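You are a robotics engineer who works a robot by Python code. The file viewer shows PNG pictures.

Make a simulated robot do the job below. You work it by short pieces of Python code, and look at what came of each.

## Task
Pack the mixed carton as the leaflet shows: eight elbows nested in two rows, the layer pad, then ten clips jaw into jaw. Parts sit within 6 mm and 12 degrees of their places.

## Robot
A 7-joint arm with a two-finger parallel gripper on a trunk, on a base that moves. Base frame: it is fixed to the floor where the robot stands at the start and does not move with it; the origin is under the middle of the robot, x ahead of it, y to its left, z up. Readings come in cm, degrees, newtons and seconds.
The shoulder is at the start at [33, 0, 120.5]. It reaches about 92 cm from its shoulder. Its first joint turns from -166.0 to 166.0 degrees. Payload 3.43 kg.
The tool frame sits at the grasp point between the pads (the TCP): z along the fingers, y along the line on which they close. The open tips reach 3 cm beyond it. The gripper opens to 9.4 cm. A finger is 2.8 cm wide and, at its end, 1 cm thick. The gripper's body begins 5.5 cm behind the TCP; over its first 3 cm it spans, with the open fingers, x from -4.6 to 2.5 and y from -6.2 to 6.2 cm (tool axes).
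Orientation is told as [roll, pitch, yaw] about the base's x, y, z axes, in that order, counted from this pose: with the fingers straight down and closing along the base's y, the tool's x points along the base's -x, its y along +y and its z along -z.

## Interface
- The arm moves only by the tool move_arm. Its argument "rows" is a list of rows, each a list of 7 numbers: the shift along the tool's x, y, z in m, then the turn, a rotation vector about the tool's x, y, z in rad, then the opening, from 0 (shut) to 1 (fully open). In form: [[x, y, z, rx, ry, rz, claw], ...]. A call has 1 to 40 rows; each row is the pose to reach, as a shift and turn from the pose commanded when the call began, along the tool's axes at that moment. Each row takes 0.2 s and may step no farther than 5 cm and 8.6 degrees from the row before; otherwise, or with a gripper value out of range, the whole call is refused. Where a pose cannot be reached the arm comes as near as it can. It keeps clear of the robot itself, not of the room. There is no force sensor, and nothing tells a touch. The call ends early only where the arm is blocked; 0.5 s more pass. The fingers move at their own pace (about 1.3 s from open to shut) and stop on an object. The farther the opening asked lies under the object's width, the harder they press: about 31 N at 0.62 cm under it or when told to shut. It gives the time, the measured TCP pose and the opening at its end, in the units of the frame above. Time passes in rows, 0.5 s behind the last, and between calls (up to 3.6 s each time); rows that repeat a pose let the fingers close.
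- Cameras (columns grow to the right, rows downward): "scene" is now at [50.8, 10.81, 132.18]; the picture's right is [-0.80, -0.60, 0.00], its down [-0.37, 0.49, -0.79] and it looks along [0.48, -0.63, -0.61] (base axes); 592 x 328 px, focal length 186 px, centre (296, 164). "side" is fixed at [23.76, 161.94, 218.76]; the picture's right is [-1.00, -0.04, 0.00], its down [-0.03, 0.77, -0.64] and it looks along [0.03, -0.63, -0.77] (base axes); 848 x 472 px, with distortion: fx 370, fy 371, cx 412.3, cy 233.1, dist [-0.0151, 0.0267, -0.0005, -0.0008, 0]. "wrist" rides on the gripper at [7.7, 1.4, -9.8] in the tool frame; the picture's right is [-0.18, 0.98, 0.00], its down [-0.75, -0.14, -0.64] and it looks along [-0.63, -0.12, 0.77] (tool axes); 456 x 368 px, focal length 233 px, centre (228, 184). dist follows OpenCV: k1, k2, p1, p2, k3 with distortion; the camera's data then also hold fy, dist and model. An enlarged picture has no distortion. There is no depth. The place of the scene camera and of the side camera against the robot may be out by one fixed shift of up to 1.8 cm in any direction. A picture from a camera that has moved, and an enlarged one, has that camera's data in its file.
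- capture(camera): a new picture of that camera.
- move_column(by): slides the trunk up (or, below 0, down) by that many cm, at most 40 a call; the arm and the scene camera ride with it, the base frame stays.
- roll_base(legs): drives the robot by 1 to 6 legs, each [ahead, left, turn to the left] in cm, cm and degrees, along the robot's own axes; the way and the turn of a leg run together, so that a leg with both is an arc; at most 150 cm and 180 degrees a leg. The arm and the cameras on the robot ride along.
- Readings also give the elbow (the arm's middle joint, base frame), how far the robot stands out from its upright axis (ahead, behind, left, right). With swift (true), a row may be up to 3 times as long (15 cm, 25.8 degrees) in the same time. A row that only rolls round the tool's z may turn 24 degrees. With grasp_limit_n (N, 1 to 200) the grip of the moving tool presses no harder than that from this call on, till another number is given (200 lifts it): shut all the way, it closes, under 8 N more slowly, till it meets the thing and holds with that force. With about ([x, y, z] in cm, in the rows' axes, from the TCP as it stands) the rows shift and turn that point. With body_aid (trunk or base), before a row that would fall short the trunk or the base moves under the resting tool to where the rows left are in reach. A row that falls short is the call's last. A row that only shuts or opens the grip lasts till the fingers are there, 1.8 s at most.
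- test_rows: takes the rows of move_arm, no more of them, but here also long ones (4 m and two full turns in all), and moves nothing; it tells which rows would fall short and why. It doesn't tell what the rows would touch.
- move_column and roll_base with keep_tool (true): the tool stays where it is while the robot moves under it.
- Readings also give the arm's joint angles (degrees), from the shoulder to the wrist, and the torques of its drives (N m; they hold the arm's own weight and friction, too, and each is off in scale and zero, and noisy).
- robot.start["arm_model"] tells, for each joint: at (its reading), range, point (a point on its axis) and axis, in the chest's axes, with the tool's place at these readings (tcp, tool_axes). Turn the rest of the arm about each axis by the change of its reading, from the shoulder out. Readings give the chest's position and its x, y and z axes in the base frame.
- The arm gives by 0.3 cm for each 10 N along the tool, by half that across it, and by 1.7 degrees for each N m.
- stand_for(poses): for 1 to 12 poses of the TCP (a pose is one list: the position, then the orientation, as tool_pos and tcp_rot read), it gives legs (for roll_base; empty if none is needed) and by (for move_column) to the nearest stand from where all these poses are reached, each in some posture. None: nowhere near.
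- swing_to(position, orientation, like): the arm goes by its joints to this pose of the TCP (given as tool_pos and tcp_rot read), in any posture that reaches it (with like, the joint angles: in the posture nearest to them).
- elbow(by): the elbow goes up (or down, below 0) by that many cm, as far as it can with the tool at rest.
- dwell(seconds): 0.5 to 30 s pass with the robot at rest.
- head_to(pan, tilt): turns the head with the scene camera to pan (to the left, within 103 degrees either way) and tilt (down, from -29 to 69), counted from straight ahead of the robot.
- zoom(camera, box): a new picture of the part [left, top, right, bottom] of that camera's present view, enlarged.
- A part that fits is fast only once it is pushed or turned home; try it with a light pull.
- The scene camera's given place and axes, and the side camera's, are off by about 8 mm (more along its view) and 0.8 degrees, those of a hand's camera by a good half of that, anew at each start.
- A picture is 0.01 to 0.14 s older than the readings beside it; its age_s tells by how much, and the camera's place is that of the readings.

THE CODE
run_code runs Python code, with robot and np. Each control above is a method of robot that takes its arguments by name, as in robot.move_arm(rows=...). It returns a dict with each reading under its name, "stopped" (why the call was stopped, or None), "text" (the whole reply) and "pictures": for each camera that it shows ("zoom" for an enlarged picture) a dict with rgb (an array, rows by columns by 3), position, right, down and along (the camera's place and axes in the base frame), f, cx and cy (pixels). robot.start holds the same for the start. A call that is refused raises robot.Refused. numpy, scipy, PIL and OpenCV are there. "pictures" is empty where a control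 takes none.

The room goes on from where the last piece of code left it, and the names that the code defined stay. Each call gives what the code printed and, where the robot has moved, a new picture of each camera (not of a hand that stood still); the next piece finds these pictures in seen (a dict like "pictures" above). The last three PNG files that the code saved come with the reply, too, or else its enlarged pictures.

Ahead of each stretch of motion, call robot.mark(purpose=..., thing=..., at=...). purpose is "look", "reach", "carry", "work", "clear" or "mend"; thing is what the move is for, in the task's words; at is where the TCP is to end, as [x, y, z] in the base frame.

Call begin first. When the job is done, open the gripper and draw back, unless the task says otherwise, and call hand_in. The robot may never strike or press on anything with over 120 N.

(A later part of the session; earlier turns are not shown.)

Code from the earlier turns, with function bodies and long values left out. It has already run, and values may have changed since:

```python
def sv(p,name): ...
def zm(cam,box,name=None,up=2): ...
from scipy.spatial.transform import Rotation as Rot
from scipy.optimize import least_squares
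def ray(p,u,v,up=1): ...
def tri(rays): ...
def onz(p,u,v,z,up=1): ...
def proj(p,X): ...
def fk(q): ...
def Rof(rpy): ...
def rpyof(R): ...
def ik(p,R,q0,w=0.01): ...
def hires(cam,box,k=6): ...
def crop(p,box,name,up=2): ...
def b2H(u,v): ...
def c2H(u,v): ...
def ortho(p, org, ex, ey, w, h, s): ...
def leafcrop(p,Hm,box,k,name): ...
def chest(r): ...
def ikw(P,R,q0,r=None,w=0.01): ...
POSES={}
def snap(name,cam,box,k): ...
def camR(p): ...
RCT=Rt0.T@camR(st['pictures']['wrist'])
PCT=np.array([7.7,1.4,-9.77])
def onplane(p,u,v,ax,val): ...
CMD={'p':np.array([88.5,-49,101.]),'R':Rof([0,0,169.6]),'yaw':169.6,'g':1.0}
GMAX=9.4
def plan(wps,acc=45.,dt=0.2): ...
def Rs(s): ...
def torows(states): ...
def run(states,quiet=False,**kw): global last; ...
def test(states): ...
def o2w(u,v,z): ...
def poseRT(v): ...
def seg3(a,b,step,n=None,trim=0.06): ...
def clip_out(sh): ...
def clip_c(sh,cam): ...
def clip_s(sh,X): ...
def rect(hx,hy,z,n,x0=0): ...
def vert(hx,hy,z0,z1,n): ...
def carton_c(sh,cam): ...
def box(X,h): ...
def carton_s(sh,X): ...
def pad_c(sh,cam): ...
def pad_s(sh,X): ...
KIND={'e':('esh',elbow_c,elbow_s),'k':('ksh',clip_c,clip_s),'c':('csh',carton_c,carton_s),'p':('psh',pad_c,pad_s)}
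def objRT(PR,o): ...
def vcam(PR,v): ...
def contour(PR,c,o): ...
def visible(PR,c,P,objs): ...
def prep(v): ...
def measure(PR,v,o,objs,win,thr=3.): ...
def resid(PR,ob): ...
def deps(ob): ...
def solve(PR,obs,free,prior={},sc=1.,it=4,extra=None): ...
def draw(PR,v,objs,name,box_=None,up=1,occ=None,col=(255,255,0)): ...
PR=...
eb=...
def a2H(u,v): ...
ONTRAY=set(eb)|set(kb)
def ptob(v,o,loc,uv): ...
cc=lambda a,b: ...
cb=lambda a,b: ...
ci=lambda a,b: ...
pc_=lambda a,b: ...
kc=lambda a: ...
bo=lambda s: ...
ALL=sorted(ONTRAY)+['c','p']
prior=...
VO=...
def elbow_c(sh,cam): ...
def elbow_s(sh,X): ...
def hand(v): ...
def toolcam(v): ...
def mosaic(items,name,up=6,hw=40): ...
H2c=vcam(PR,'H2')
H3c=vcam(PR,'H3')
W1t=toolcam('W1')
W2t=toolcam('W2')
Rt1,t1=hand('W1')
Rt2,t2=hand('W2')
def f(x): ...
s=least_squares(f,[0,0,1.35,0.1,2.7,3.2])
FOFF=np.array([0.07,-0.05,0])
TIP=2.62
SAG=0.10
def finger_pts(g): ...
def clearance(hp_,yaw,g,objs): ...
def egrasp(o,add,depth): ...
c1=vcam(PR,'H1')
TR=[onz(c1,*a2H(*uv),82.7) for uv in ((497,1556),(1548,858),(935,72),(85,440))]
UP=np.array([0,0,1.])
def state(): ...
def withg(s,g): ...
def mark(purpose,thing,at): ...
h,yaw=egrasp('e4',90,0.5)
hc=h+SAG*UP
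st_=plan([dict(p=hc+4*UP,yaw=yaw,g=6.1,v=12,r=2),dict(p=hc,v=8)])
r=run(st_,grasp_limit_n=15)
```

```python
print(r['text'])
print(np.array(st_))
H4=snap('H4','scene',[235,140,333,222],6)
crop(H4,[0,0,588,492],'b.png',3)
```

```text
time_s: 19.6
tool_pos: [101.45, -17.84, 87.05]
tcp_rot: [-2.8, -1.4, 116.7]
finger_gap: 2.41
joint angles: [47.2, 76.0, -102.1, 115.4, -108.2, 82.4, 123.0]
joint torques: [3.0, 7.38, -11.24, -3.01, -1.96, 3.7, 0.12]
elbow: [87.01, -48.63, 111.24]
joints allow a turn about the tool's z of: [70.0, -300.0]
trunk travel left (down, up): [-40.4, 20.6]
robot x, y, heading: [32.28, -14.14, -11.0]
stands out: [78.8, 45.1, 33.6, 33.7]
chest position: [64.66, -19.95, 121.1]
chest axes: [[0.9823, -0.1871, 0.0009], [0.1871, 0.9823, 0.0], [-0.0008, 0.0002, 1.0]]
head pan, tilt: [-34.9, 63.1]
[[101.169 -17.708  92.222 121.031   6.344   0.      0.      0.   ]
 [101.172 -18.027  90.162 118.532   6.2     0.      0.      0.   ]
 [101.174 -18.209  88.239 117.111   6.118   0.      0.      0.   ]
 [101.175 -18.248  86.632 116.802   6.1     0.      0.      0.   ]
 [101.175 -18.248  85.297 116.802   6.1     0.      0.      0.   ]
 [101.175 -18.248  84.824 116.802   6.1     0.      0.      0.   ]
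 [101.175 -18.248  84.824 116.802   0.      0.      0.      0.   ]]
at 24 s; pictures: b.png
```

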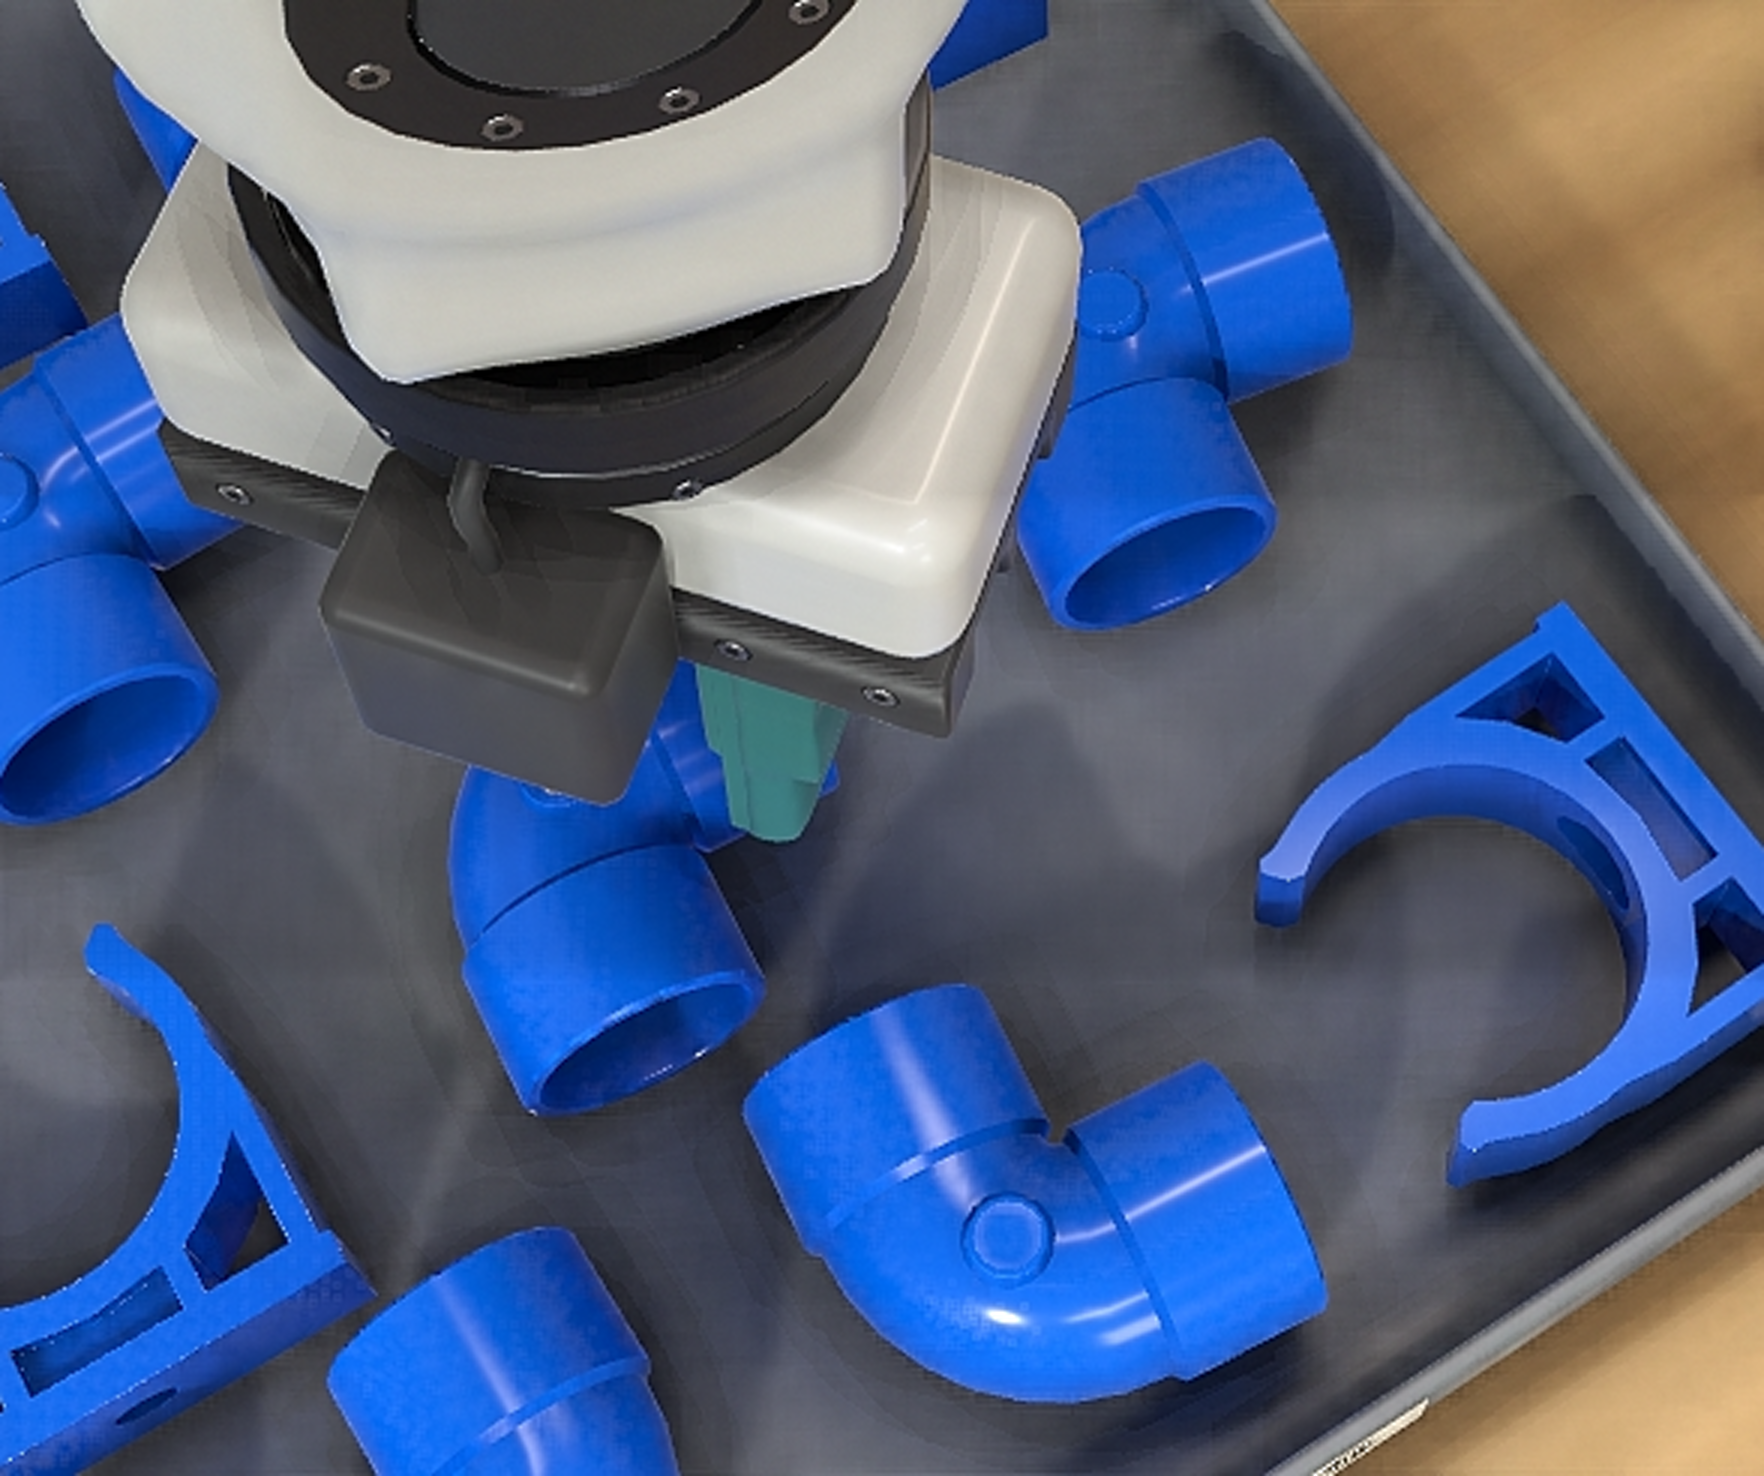

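```python
s0=state()
st_=[np.r_[s0[:2],z,s0[3],g,0,0,0] for z,g in ((85.8,2.8),(86.9,2.8),(87.9,2.8),(89.0,6.2),(89.8,6.2),(90.,6.2))]
mark('mend','first elbow',st_[-1][:3])
r=run(st_);print(r['text'])
W4=snap('W4','wrist',[60,0,420,250],4)
print(hand('W4')[1],rpyof(hand('W4')[0]))
draw(PR,'W4',ALL,'a.png',up=1.2)
```

```text
t 25.6 rows 6 cmd [101.175 -18.248  90.    116.802   6.2  ] got [101.25, -18.29, 89.94] [0.3, 0.1, 116.8] gap 6.19 q [45.8, 78.5, -98.9, 116.3, -104.1, 87.4, 124.0] stopped None
time_s: 25.6
tool_pos: [101.25, -18.29, 89.94]
tcp_rot: [0.3, 0.1, 116.8]
finger_gap: 6.19
joint angles: [45.8, 78.5, -98.9, 116.3, -104.1, 87.4, 124.0]
joint torques: [0.37, 16.12, 9.15, 1.46, 0.63, -0.28, 0.08]
elbow: [87.8, -48.18, 113.11]
joints allow a turn about the tool's z of: [60.0, -300.0]
trunk travel left (down, up): [-40.4, 20.6]
robot x, y, heading: [32.28, -14.14, -11.0]
stands out: [79.2, 45.0, 33.6, 33.7]
chest position: [64.76, -20.02, 120.89]
chest axes: [[0.9823, -0.1872, -0.0002], [0.1872, 0.9823, 0.0], [0.0002, 0.0, 1.0]]
head pan, tilt: [-34.9, 63.1]
[101.048 -18.31   90.041] [  0.204  -0.117 116.949]
at 26 s; pictures: scene, wrist, side, a.png
```

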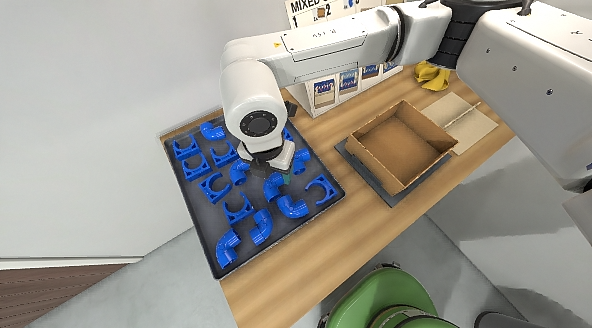

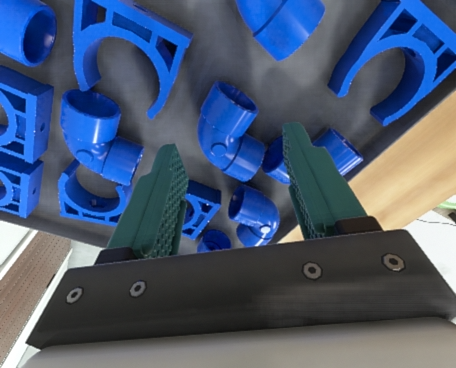

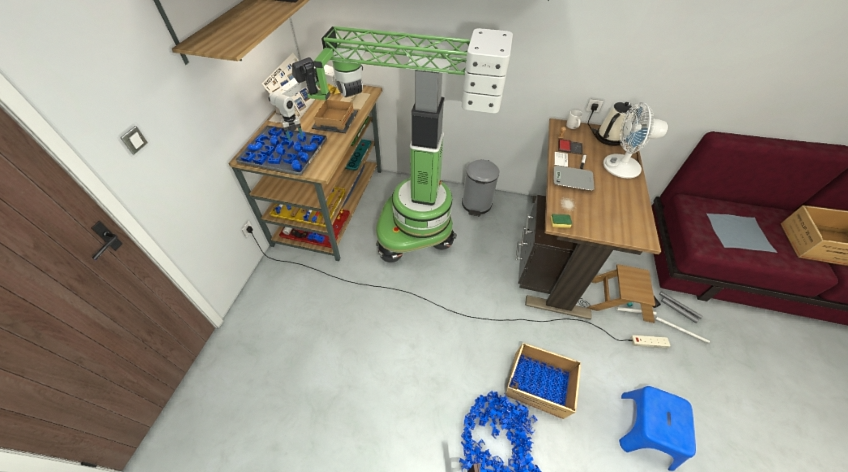

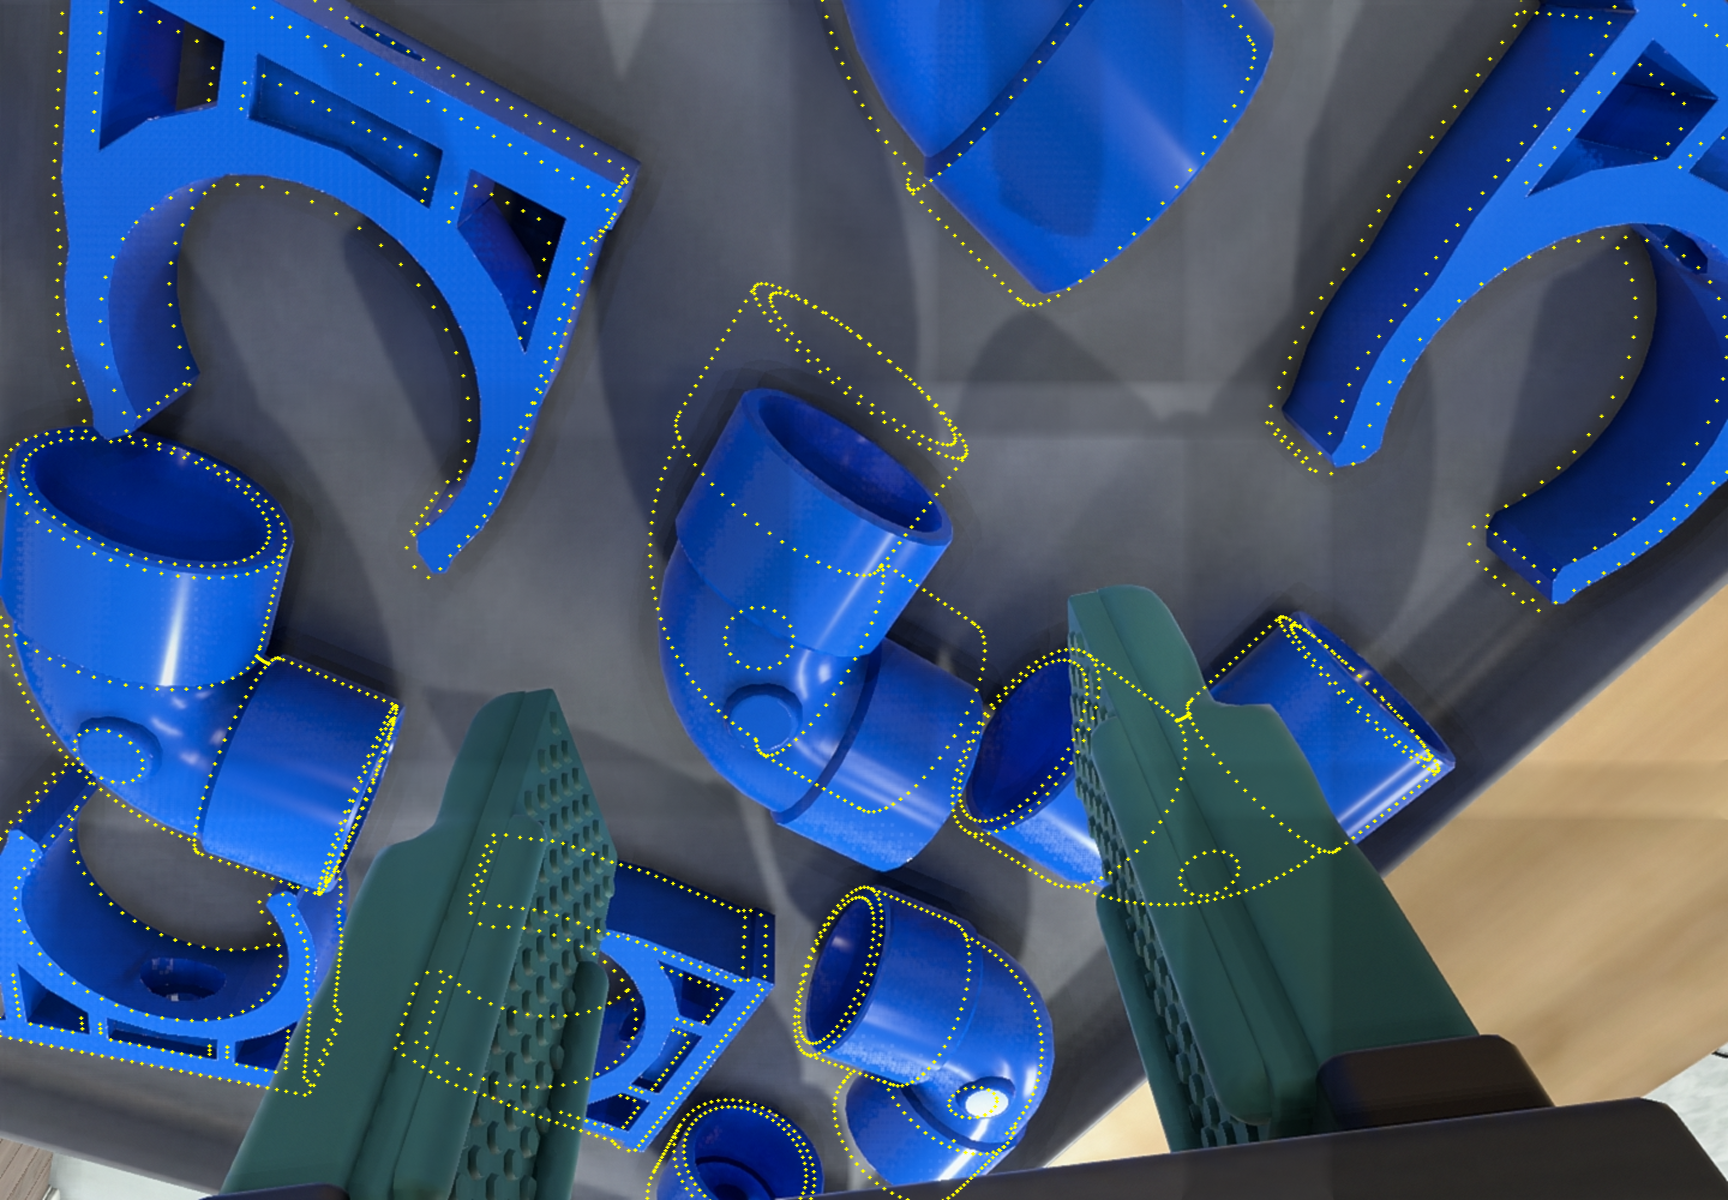

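```python
H5=snap('H5','scene',[165,130,345,280],6)
PR['nH5']=np.zeros(6);PR['nW4']=np.zeros(6);PR['nW3']=np.zeros(6);PR['nH4']=np.zeros(6)
import copy
PR0=copy.deepcopy(PR)
draw(PR,'H5',ALL,'a.png',up=1.6)
for v in('H4','H5'): print(POSES[v]['position'],POSES[v]['along'])
vis=['k1','k2','k3','k4','e5','e6','e2','k6','k7']
for win in (14,8,4,3):
    obs=[m for m in (measure(PR,'W4',o,ALL,win) for o in vis) if m]
    solve(PR,obs,{'nW4':range(6)},{'nW4':(np.zeros(6),1.)},sc=win/4,it=2)
print(PR['nW4'],{m['o']:round(float(np.median(np.abs(resid(PR,m)/m['w']))),2) for m in obs})
def hand_true(v):
    c=vcam(PR,v);Rc_=np.array([c['right'],c['down'],c['along']]).T
    d=PR['wrist'];Rm=RCT@Rot.from_rotvec(np.radians(d[3:6])).as_matrix();pm=PCT+RCT@d[:3]
    Rt=Rc_@Rm.T;return Rt,c['position']-Rt@pm
print(hand_true('W4')[1],rpyof(hand_true('W4')[0]))
```

```text
[ 84.6   -8.38 128.65] [ 0.317 -0.324 -0.891]
[ 84.73  -8.4  128.56] [ 0.316 -0.324 -0.892]
[-0.207  0.052  0.155  0.012 -0.055  0.163] {'k1': 0.18, 'k2': 0.26, 'k3': 0.18, 'k4': 0.25, 'e5': 0.38, 'e6': 0.38, 'e2': 0.37}
[101.218 -18.115  89.953] [  0.268  -0.116 116.789]
at 26 s; pictures: a.png
```

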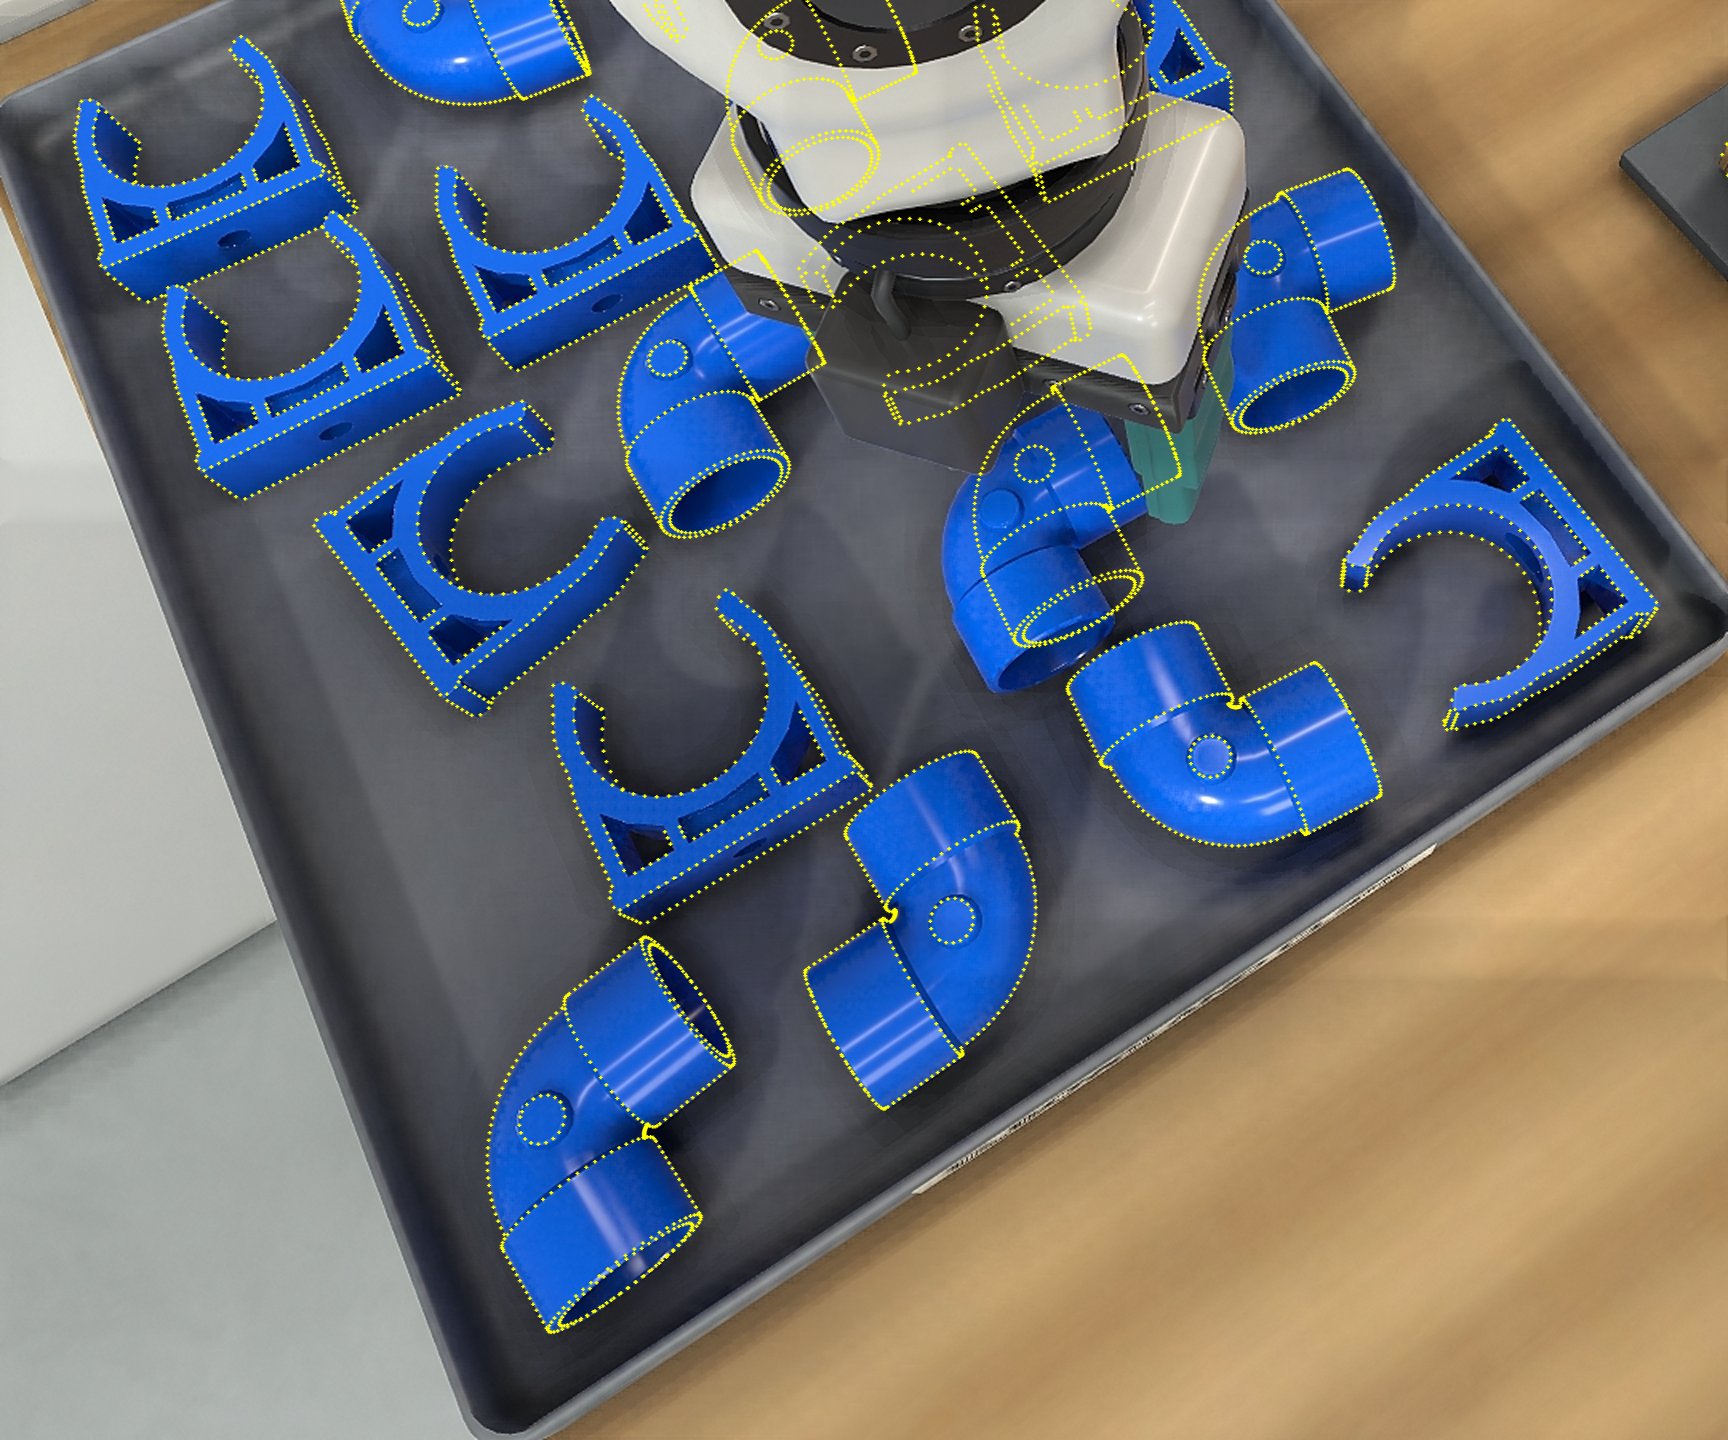

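```python
e4old=PR['e4'].copy()
c5=vcam(PR,'H5');P=onz(c5,1000/1.6,508/1.6,84.44);a=np.radians(24);PR['e4'][:3]=[P[0]-1.94*np.cos(a),P[1]-1.94*np.sin(a),24]
for win in (14,8,4,3):
    obs=[measure(PR,'W4','e4',ALL,win)]
    solve(PR,obs,{'e4':[0,1,2]},sc=win/4,it=2)
print(e4old,PR['e4'],np.median(np.abs(resid(PR,obs[0]))))
e4new=PR['e4'].copy()
vis=['k2','k4','e5','e6','e2','e3','k1']
for win in (14,8,4,3):
    obs=[m for m in (measure(PR,'W3',o,ALL,win) for o in vis) if m]
    solve(PR,obs,{'nW3':range(6)},{'nW3':(np.zeros(6),.3)},sc=win/4,it=2)
print(PR['nW3'],hand_true('W3')[1],rpyof(hand_true('W3')[0]))
ONTRAY.discard('e4');PR['e4'][3]=82.6
for win in (14,8,4,3):
    obs=[measure(PR,'W3','e4',ALL,win)]
    solve(PR,obs,{'e4':range(6)},sc=win/4,it=2)
print('W3',PR['e4'],np.median(np.abs(resid(PR,obs[0]))))
Rt,t=hand_true('W3');R,te=objRT(PR,'e4');X=(finger_pts(2.41)@Rt.T+t-te)@R
d=elbow_s(PR['esh'],X);n=len(X)//2
for sl in (slice(0,n),slice(n,None)): i=d[sl].argmin();print(d[sl][i],X[sl][i])
print('hand in elbow frame',R.T@(t+Rt@FOFF-te))
draw(PR,'W3',ALL,'a.png',up=1.5)
PR['e4']=e4new.copy();ONTRAY.add('e4')
```

```text
[100.207 -18.816  26.802   0.      0.      0.   ] [ 99.994 -17.38   30.036   0.      0.      0.   ] 0.2908053537689076
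[-0.135 -0.012  0.158  0.017 -0.006  0.08 ] [101.515 -17.763  86.982] [ -2.759  -1.413 116.528]
W3 [ 99.971 -17.308  32.012  82.622   3.423   2.242] 0.46664403836026075
-0.07203284696412937 [-0.153 -2.4    1.794]
0.2785235819952139 [ 2.482 -0.033  1.936]
hand in elbow frame [ 0.94  -1.013  4.469]
at 26 s; pictures: a.png
```

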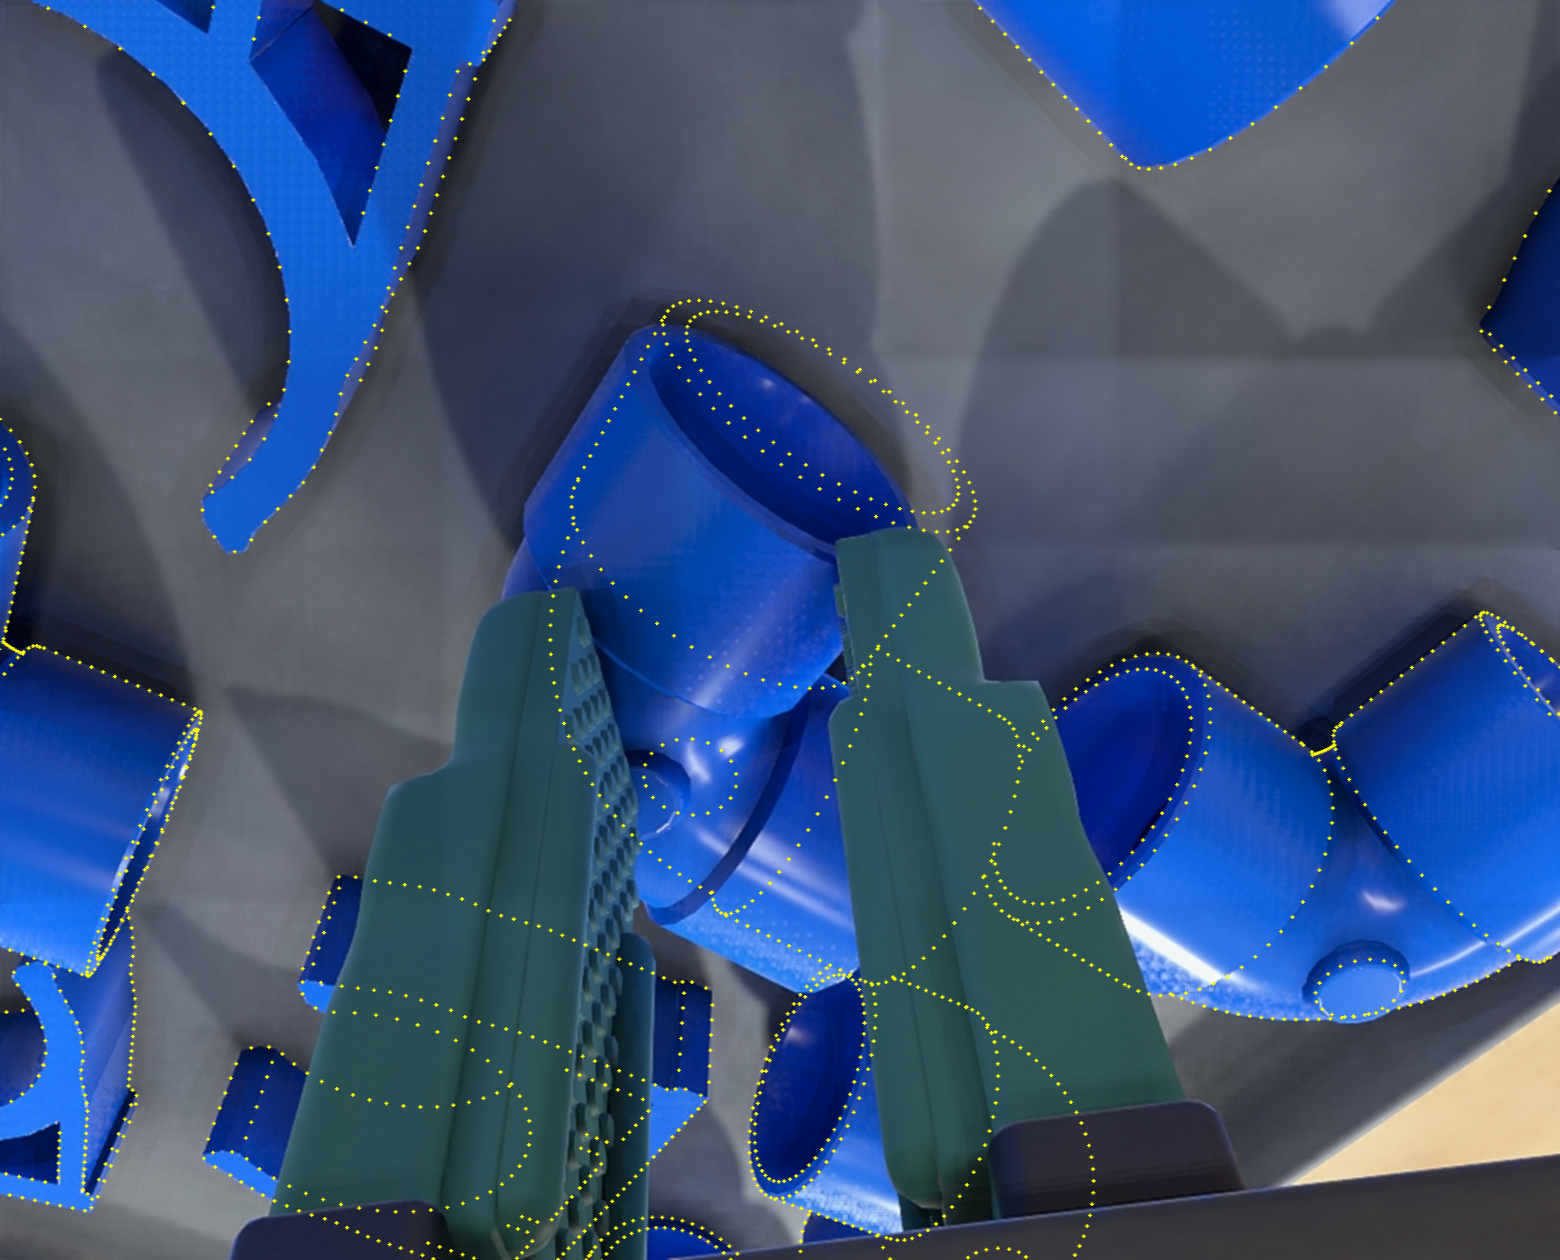

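```python
c3=vcam(PR,'W3');P=onz(c3,645/1.5,802/1.5,84.44);a=np.radians(29);ONTRAY.discard('e4');PR['e4']=np.array([P[0]-1.94*np.cos(a),P[1]-1.94*np.sin(a),29,82.6,0,0])
for win in (20,14,8,4,3):
    obs=[measure(PR,'W3','e4',ALL,win)]
    solve(PR,obs,{'e4':[0,1,2] if win>10 else range(6)},sc=win/4,it=2)
print('W3',PR['e4'],np.median(np.abs(resid(PR,obs[0]))))
Rt,t=hand_true('W3');R,te=objRT(PR,'e4');X=(finger_pts(2.41)@Rt.T+t-te)@R
d=elbow_s(PR['esh'],X);n=len(X)//2
for sl in (slice(0,n),slice(n,None)): i=d[sl].argmin();print(d[sl][i],X[sl][i])
print('hand in elbow frame',R.T@(t+Rt@FOFF-te))
print('move in old frame',poseRT(e4old)[0].T@(te-np.r_[e4old[:2],82.6]))
draw(PR,'W3',ALL,'a.png',up=1.5)
PR['e4']=e4new.copy();ONTRAY.add('e4')
```

```text
W3 [100.522 -16.777  27.398  82.594   0.012   0.175] 0.29584047655018153
-0.056359733719105964 [-0.619 -2.32   1.689]
0.05310107444838197 [ 1.793 -1.96   1.822]
hand in elbow frame [ 0.464 -1.402  4.391]
move in old frame [ 1.2    1.677 -0.006]
at 26 s; pictures: a.png
```

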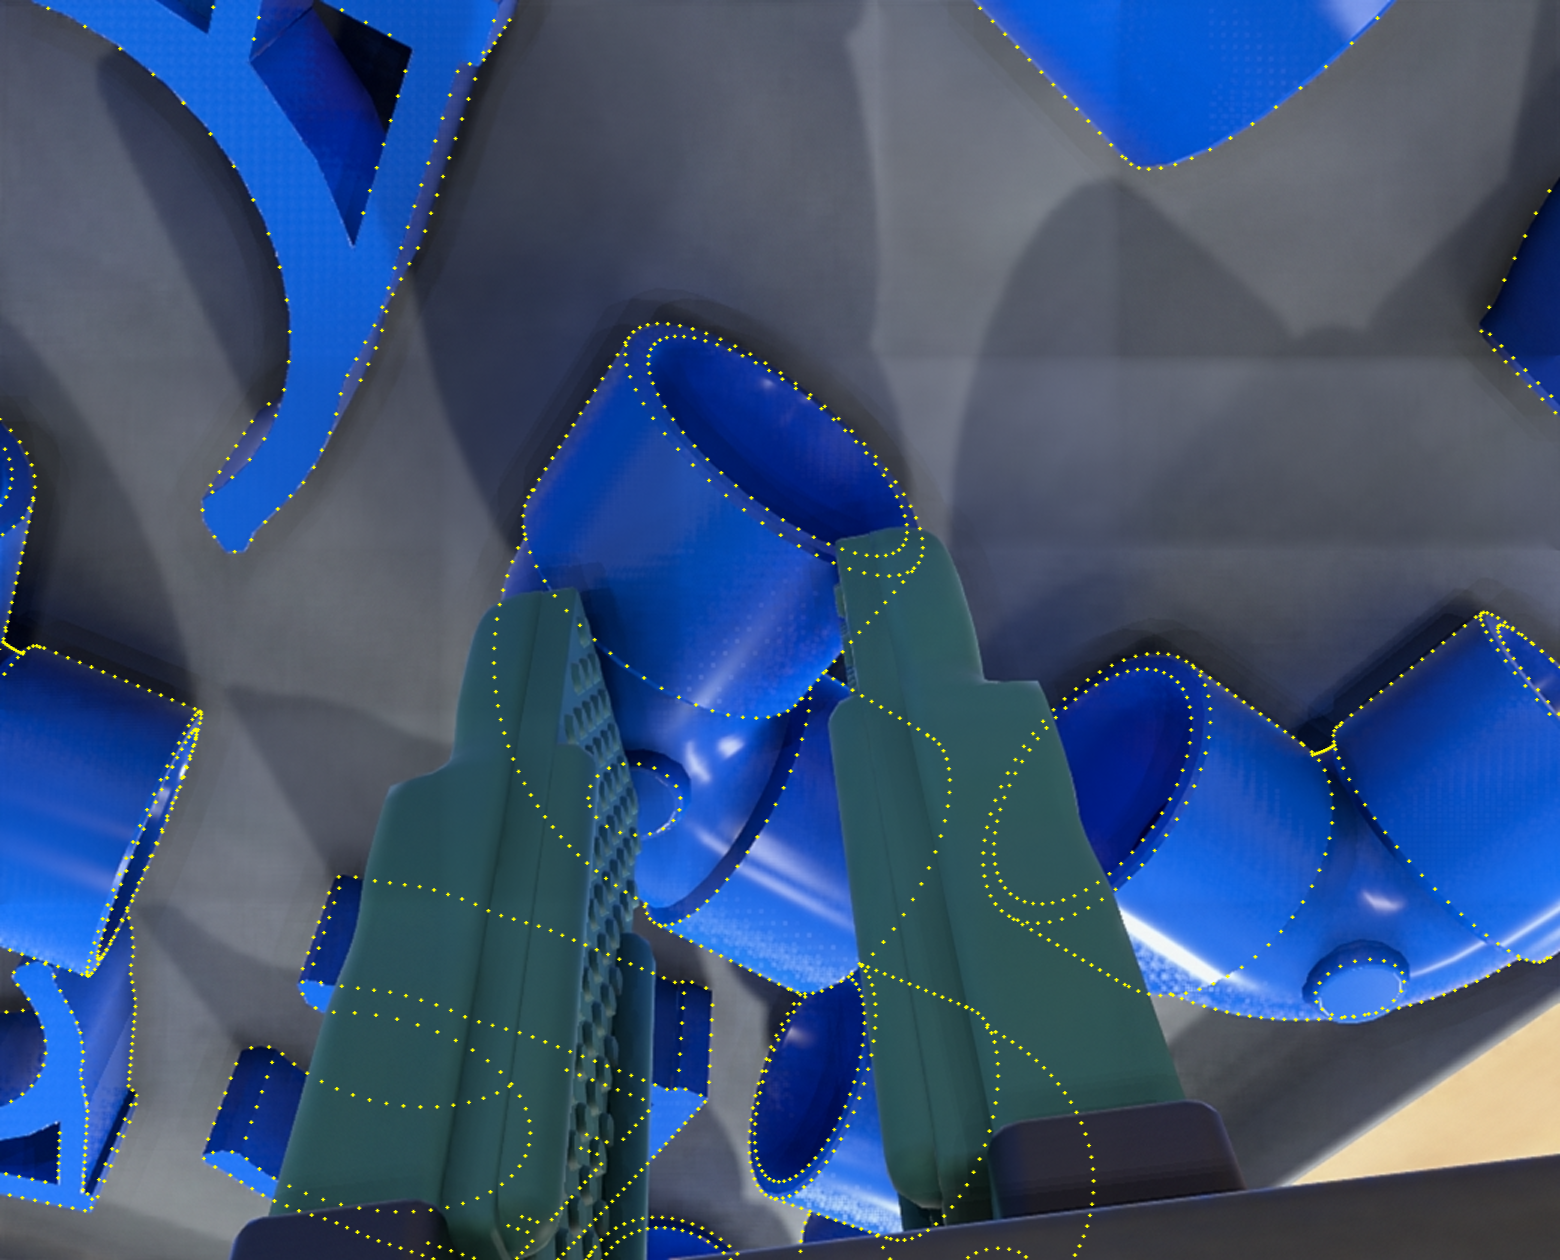

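```python
def fuse(v,cmd=None):
    """replace the noisy given place of a hand-camera view by the mean of all that tell the hand's pose"""
    p=POSES[v]
    if 'raw' not in p: p['raw']={k:np.array(p[k]).copy() for k in('position','right','down','along')}
    Rt=camR(p['raw'])@RCT.T;ts=[p['raw']['position']-Rt@PCT];Rs_=[Rt]
    ts.append(np.array(p['r']['tool_pos']));Rs_.append(Rof(p['r']['tcp_rot']))
    if cmd is not None: ts.append(cmd[0]-[0,0,0.05]);Rs_.append(cmd[1]);p['cmd']=cmd
    t=np.mean(ts,0);R=Rot.from_matrix(np.array(Rs_)).mean().as_matrix();Rc_=R@RCT
    p.update(position=t+R@PCT,right=Rc_[:,0],down=Rc_[:,1],along=Rc_[:,2]);p['R0']=Rc_
    PR['n'+v]=np.zeros(6);prior['n'+v]=(np.zeros(6),[.055]*3+[.08]*3)
def keepcam(v,cmd):
    c=vcam(PR,v);fuse(v,cmd);c2=vcam(PR,v);R0=POSES[v]['R0']
    Ra=np.array([c['right'],c['down'],c['along']]).T;Rb_=np.array([c2['right'],c2['down'],c2['along']]).T
    PR['n'+v]=np.r_[R0.T@(c['position']-c2['position']),np.degrees(Rot.from_matrix(Rb_.T@Ra).as_rotvec())]
POSES['W0']['r']={'tool_pos':[43.795,-52.315,110.58],'tcp_rot':[0,0,-10.9]}
keepcam('W0',None);keepcam('W1',(np.array([88.5,-49,101.]),Rof([0,0,169.6])));keepcam('W2',(np.array([101.167,-17.584,93.]),Rof([0,0,122.])));keepcam('W3',None);keepcam('W4',(CMD['p'].copy(),CMD['R'].copy()))
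def mountcam(v):
    d=PR['wrist'];Rm=RCT@Rot.from_rotvec(np.radians(d[3:6])).as_matrix();p=POSES[v]
    return dict(position=PCT+RCT@d[:3],right=Rm[:,0],down=Rm[:,1],along=Rm[:,2],f=p['f']*(1+d[6]/100),cx=p['cx'],cy=p['cy'],rgb=p['rgb'])
PR['fing']=np.array([1.366,0.098,2.59,3.2]);prior['fing']=(np.array([1.366,0.098,2.75,3.21]),[.1,.1,.3,.02])
def fingX(PR,c):
    w,dy,z,g2=PR['fing'];res=[]
    for v,g,L in (('W1',4.69,[(1246,477),(1238.7,636),(600,591),(664,727)]),('W2',g2,[(1137,496),(1142,654),(695,574.3),(750,712)])):
        Wt=mountcam(v)
        for uv,(sx,sy) in zip(L,((1,1),(-1,1),(1,-1),(-1,-1))): res+=list((proj(Wt,[sx*w,sy*(g+dy),z])-uv)*(1 if sx>0 else .4))
    R,t=hand_true('W1');res+=list(proj(vcam(PR,'H2'),t+R@[-w,4.69+dy,z])-[595,444.3])
    R,t=hand_true('W2');res+=list(proj(vcam(PR,'H3'),t+R@[-w,g2+dy,z])-[410.5,538.7])
    return np.array(res)
FOB=dict(v='W1',X=fingX,deps=['fing','scene','wrist','nW1','nW2','nH2','nH3'],W=0.7,hard=True)
PR['e4old']=e4old.copy();ONTRAY.add('e4old')
OCC1=[o if o!='e4' else 'e4old' for o in ALL]
VO={v:[o if o!='e4' else 'e4old' for o in VO[v]] for v in ('H1','H2','H3','W0','W1','W2')}
VO['W4']=['k1','k2','k3','k4','e5','e6','e2','e3','e4'];VO['W3']=['k2','k4','e5','e6','e2','e3'];VO['H5']=['e1','e2','e3','k1','k2','k3','k6','k8']
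prior['nH5']=prior['nH1']
free={o:[0,1,2] for o in ONTRAY};free.update(c=[0,1,2,3],p=[0,1,2,3],scene=range(6),wrist=range(6),tray=[0],csh=range(5),psh=range(6),esh=range(10),ksh=range(28),fing=range(4))
free.update({'n'+v:range(6) for v in VO})
for win,sc in ((4,1.),(3,.6)):
    obs=[m for m in (measure(PR,v,o,ALL if v in('W4','H5','W3') else OCC1,win if v[0]=='W' else 3) for v in VO for o in VO[v]) if m]
    sd=solve(PR,obs+[FOB],free,prior,sc=sc,it=3)
    print(win,{v:round(float(np.median(np.abs(np.concatenate([resid(PR,m)/m['w'] for m in obs if m['v']==v])))),2) for v in VO})
OBS0=obs
for k in ['scene','wrist','fing','tray','c','p','csh','psh','esh','ksh']+['n'+v for v in VO]: print(k,PR[k],sd[k] if k in('scene','wrist') else '')
print(fingX(PR,None).round(1))
for v in ('W1','W2','W4'): print(v,hand_true(v)[1]-POSES[v]['cmd'][0],rpyof(hand_true(v)[0])-rpyof(POSES[v]['cmd'][1]))
```

```text
4 {'H1': 0.17, 'H2': 0.15, 'H3': 0.2, 'W0': 0.19, 'W1': 0.2, 'W2': 0.28, 'W4': 0.29, 'W3': 0.36, 'H5': 0.17}
3 {'H1': 0.16, 'H2': 0.14, 'H3': 0.19, 'W0': 0.16, 'W1': 0.2, 'W2': 0.27, 'W4': 0.28, 'W3': 0.34, 'H5': 0.16}
scene [ 0.44  -1.231  0.197 -0.965 -0.002  0.244  0.   ] [0.052 0.119 0.215 0.051 0.05  0.064]
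wrist [-0.262 -0.115  0.141 -0.081  0.23   0.438  0.   ] [0.017 0.15  0.18  0.05  0.06  0.059]
fing [1.361 0.078 2.669 3.194] 
tray [80.7] 
c [ 83.959 -48.921 -10.313  88.058   0.      0.   ] 
p [ 75.333 -73.72  -12.679  80.554   0.      0.   ] 
csh [ 9.004 10.403  0.281  6.403  6.735] 
psh [ 8.836 10.245  0.199  0.226  2.376 10.199] 
esh [1.934 1.726 1.895 0.109 2.268 1.645 1.867 0.51  1.896 0.042] 
ksh [0.532 3.294 3.14  2.994 3.793 3.006 4.261 3.041 4.935 2.962 5.788 2.622 6.122 2.546 6.219 2.374 5.972 2.068 4.202 2.497 5.701 2.219 0.632 1.485 2.733 2.44  1.36  1.118] 
nH1 [ 0.008 -0.001 -0.005  0.     0.002 -0.005] 
nH2 [ 0.003 -0.001 -0.002  0.     0.004 -0.001] 
nH3 [ 0.003 -0.     0.001  0.001  0.002 -0.002] 
nW0 [-0.007 -0.012  0.003  0.022 -0.011 -0.022] 
nW1 [-0.026 -0.006  0.021 -0.006 -0.024 -0.025] 
nW2 [ 0.058 -0.031 -0.037 -0.015  0.022 -0.059] 
nW4 [-0.031  0.062  0.001 -0.027  0.041  0.049] 
nW3 [-0.023 -0.026  0.002  0.029 -0.029  0.046] 
nH5 [-0.014  0.001  0.005 -0.002 -0.008  0.007] 
[-0.3  0.3  0.1  0.4  0.3 -0.4  0.1  0.   0.4  0.3  0.5 -0.8 -0.2 -0.3 -0.4  0.7 -0.3 -0.4 -0.3  0.5]
W1 [ 0.009 -0.017 -0.094] [ 0.047 -0.048  0.018]
W2 [-0.011 -0.099 -0.049] [-0.043 -0.042  0.248]
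W4 [-0.011  0.022  0.02 ] [ 0.225 -0.043  0.037]
at 26 s; pictures: none, as the robot has not moved
```

```python
FOFF=np.zeros(3);TIP=2.70;SAG=0.05
ONTRAY.discard('e4old')
def wsnap(name,box=[60,0,420,250],k=4):
    p=snap(name,'wrist',box,k);fuse(name,(CMD['p'].copy(),CMD['R'].copy()));return p
def locate(v,objs,occ=None,wins=(10,5,3),show=True):
    for win in wins:
        obs=[m for m in (measure(PR,v,o,occ or ALL,win) for o in objs) if m and len(m['idx'])]
        solve(PR,obs,{'n'+v:range(6)},prior,sc=win/4,it=2)
    R,t=hand_true(v)
    if show: print(v,'hand',t,rpyof(R),'minus cmd',t-POSES[v]['cmd'][0],{m['o']:round(float(np.median(np.abs(resid(PR,m)/m['w']))),2) for m in obs})
def fitobj(vs,o,dof,occ=None,wins=(14,8,4,3)):
    for win in wins:
        obs=[m for m in (measure(PR,v,o,occ or ALL,win) for v in vs) if m and len(m['idx'])]
        solve(PR,obs,{o:dof},sc=win/4,it=2)
    r_=np.concatenate([resid(PR,m)/m['w'] for m in obs]);return round(float(np.median(np.abs(r_))),2),round(float((np.abs(r_)<1.2).sum()/sum(m['nvis'] for m in obs)),2)
h,yaw=egrasp('e4',90,0.7);hc=h+SAG*UP
print(h,yaw,clearance(h,yaw,6.2,list(ONTRAY)))
st_=plan([dict(p=np.r_[hc[:2],88.6],yaw=yaw,v=8,r=0.8),dict(p=hc,v=6)])
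print(np.array(st_)[:,:5])
mark('mend','first elbow',hc)
r=run(st_);print(r['joint torques'])
wsnap('W5',[110,40,370,250]);locate('W5',['k4','e5','e6','e3','k2'])
print(fitobj(['W5'],'e4',[0,1,2],wins=(8,4,3)),PR['e4'])
draw(PR,'W5',ALL,'a.png',up=1.4)
```

```text
[100.879 -16.857  84.595] 120.07174109430977 {'e4': 0.41, 'e3': 0.5, 'k4': 1.68}
[[101.062 -17.716  89.465 118.051   6.2  ]
 [100.898 -16.946  88.401 119.862   6.2  ]
 [100.879 -16.857  87.295 120.072   6.2  ]
 [100.879 -16.857  86.189 120.072   6.2  ]
 [100.879 -16.857  85.104 120.072   6.2  ]
 [100.879 -16.857  84.645 120.072   6.2  ]]
t 27.2 rows 6 cmd [100.879 -16.857  84.645 120.072   6.2  ] got [100.89, -16.89, 84.68] [0.2, -0.1, 120.0] gap 6.19 q [44.2, 74.4, -104.4, 113.6, -110.0, 83.5, 121.8] stopped None
[1.0, 16.0, 9.07, 3.06, 0.64, -0.3, 0.13]
W5 hand [100.847 -16.877  84.659] [  0.082  -0.109 119.986] minus cmd [-0.032 -0.02   0.014] {'k4': 0.24, 'e5': 0.35, 'e6': 0.93, 'e3': 0.44, 'k2': 0.34}
(0.41, 0.82) [ 99.867 -17.441  30.129   0.      0.      0.   ]
at 27 s; pictures: scene, wrist, side, a.png
```

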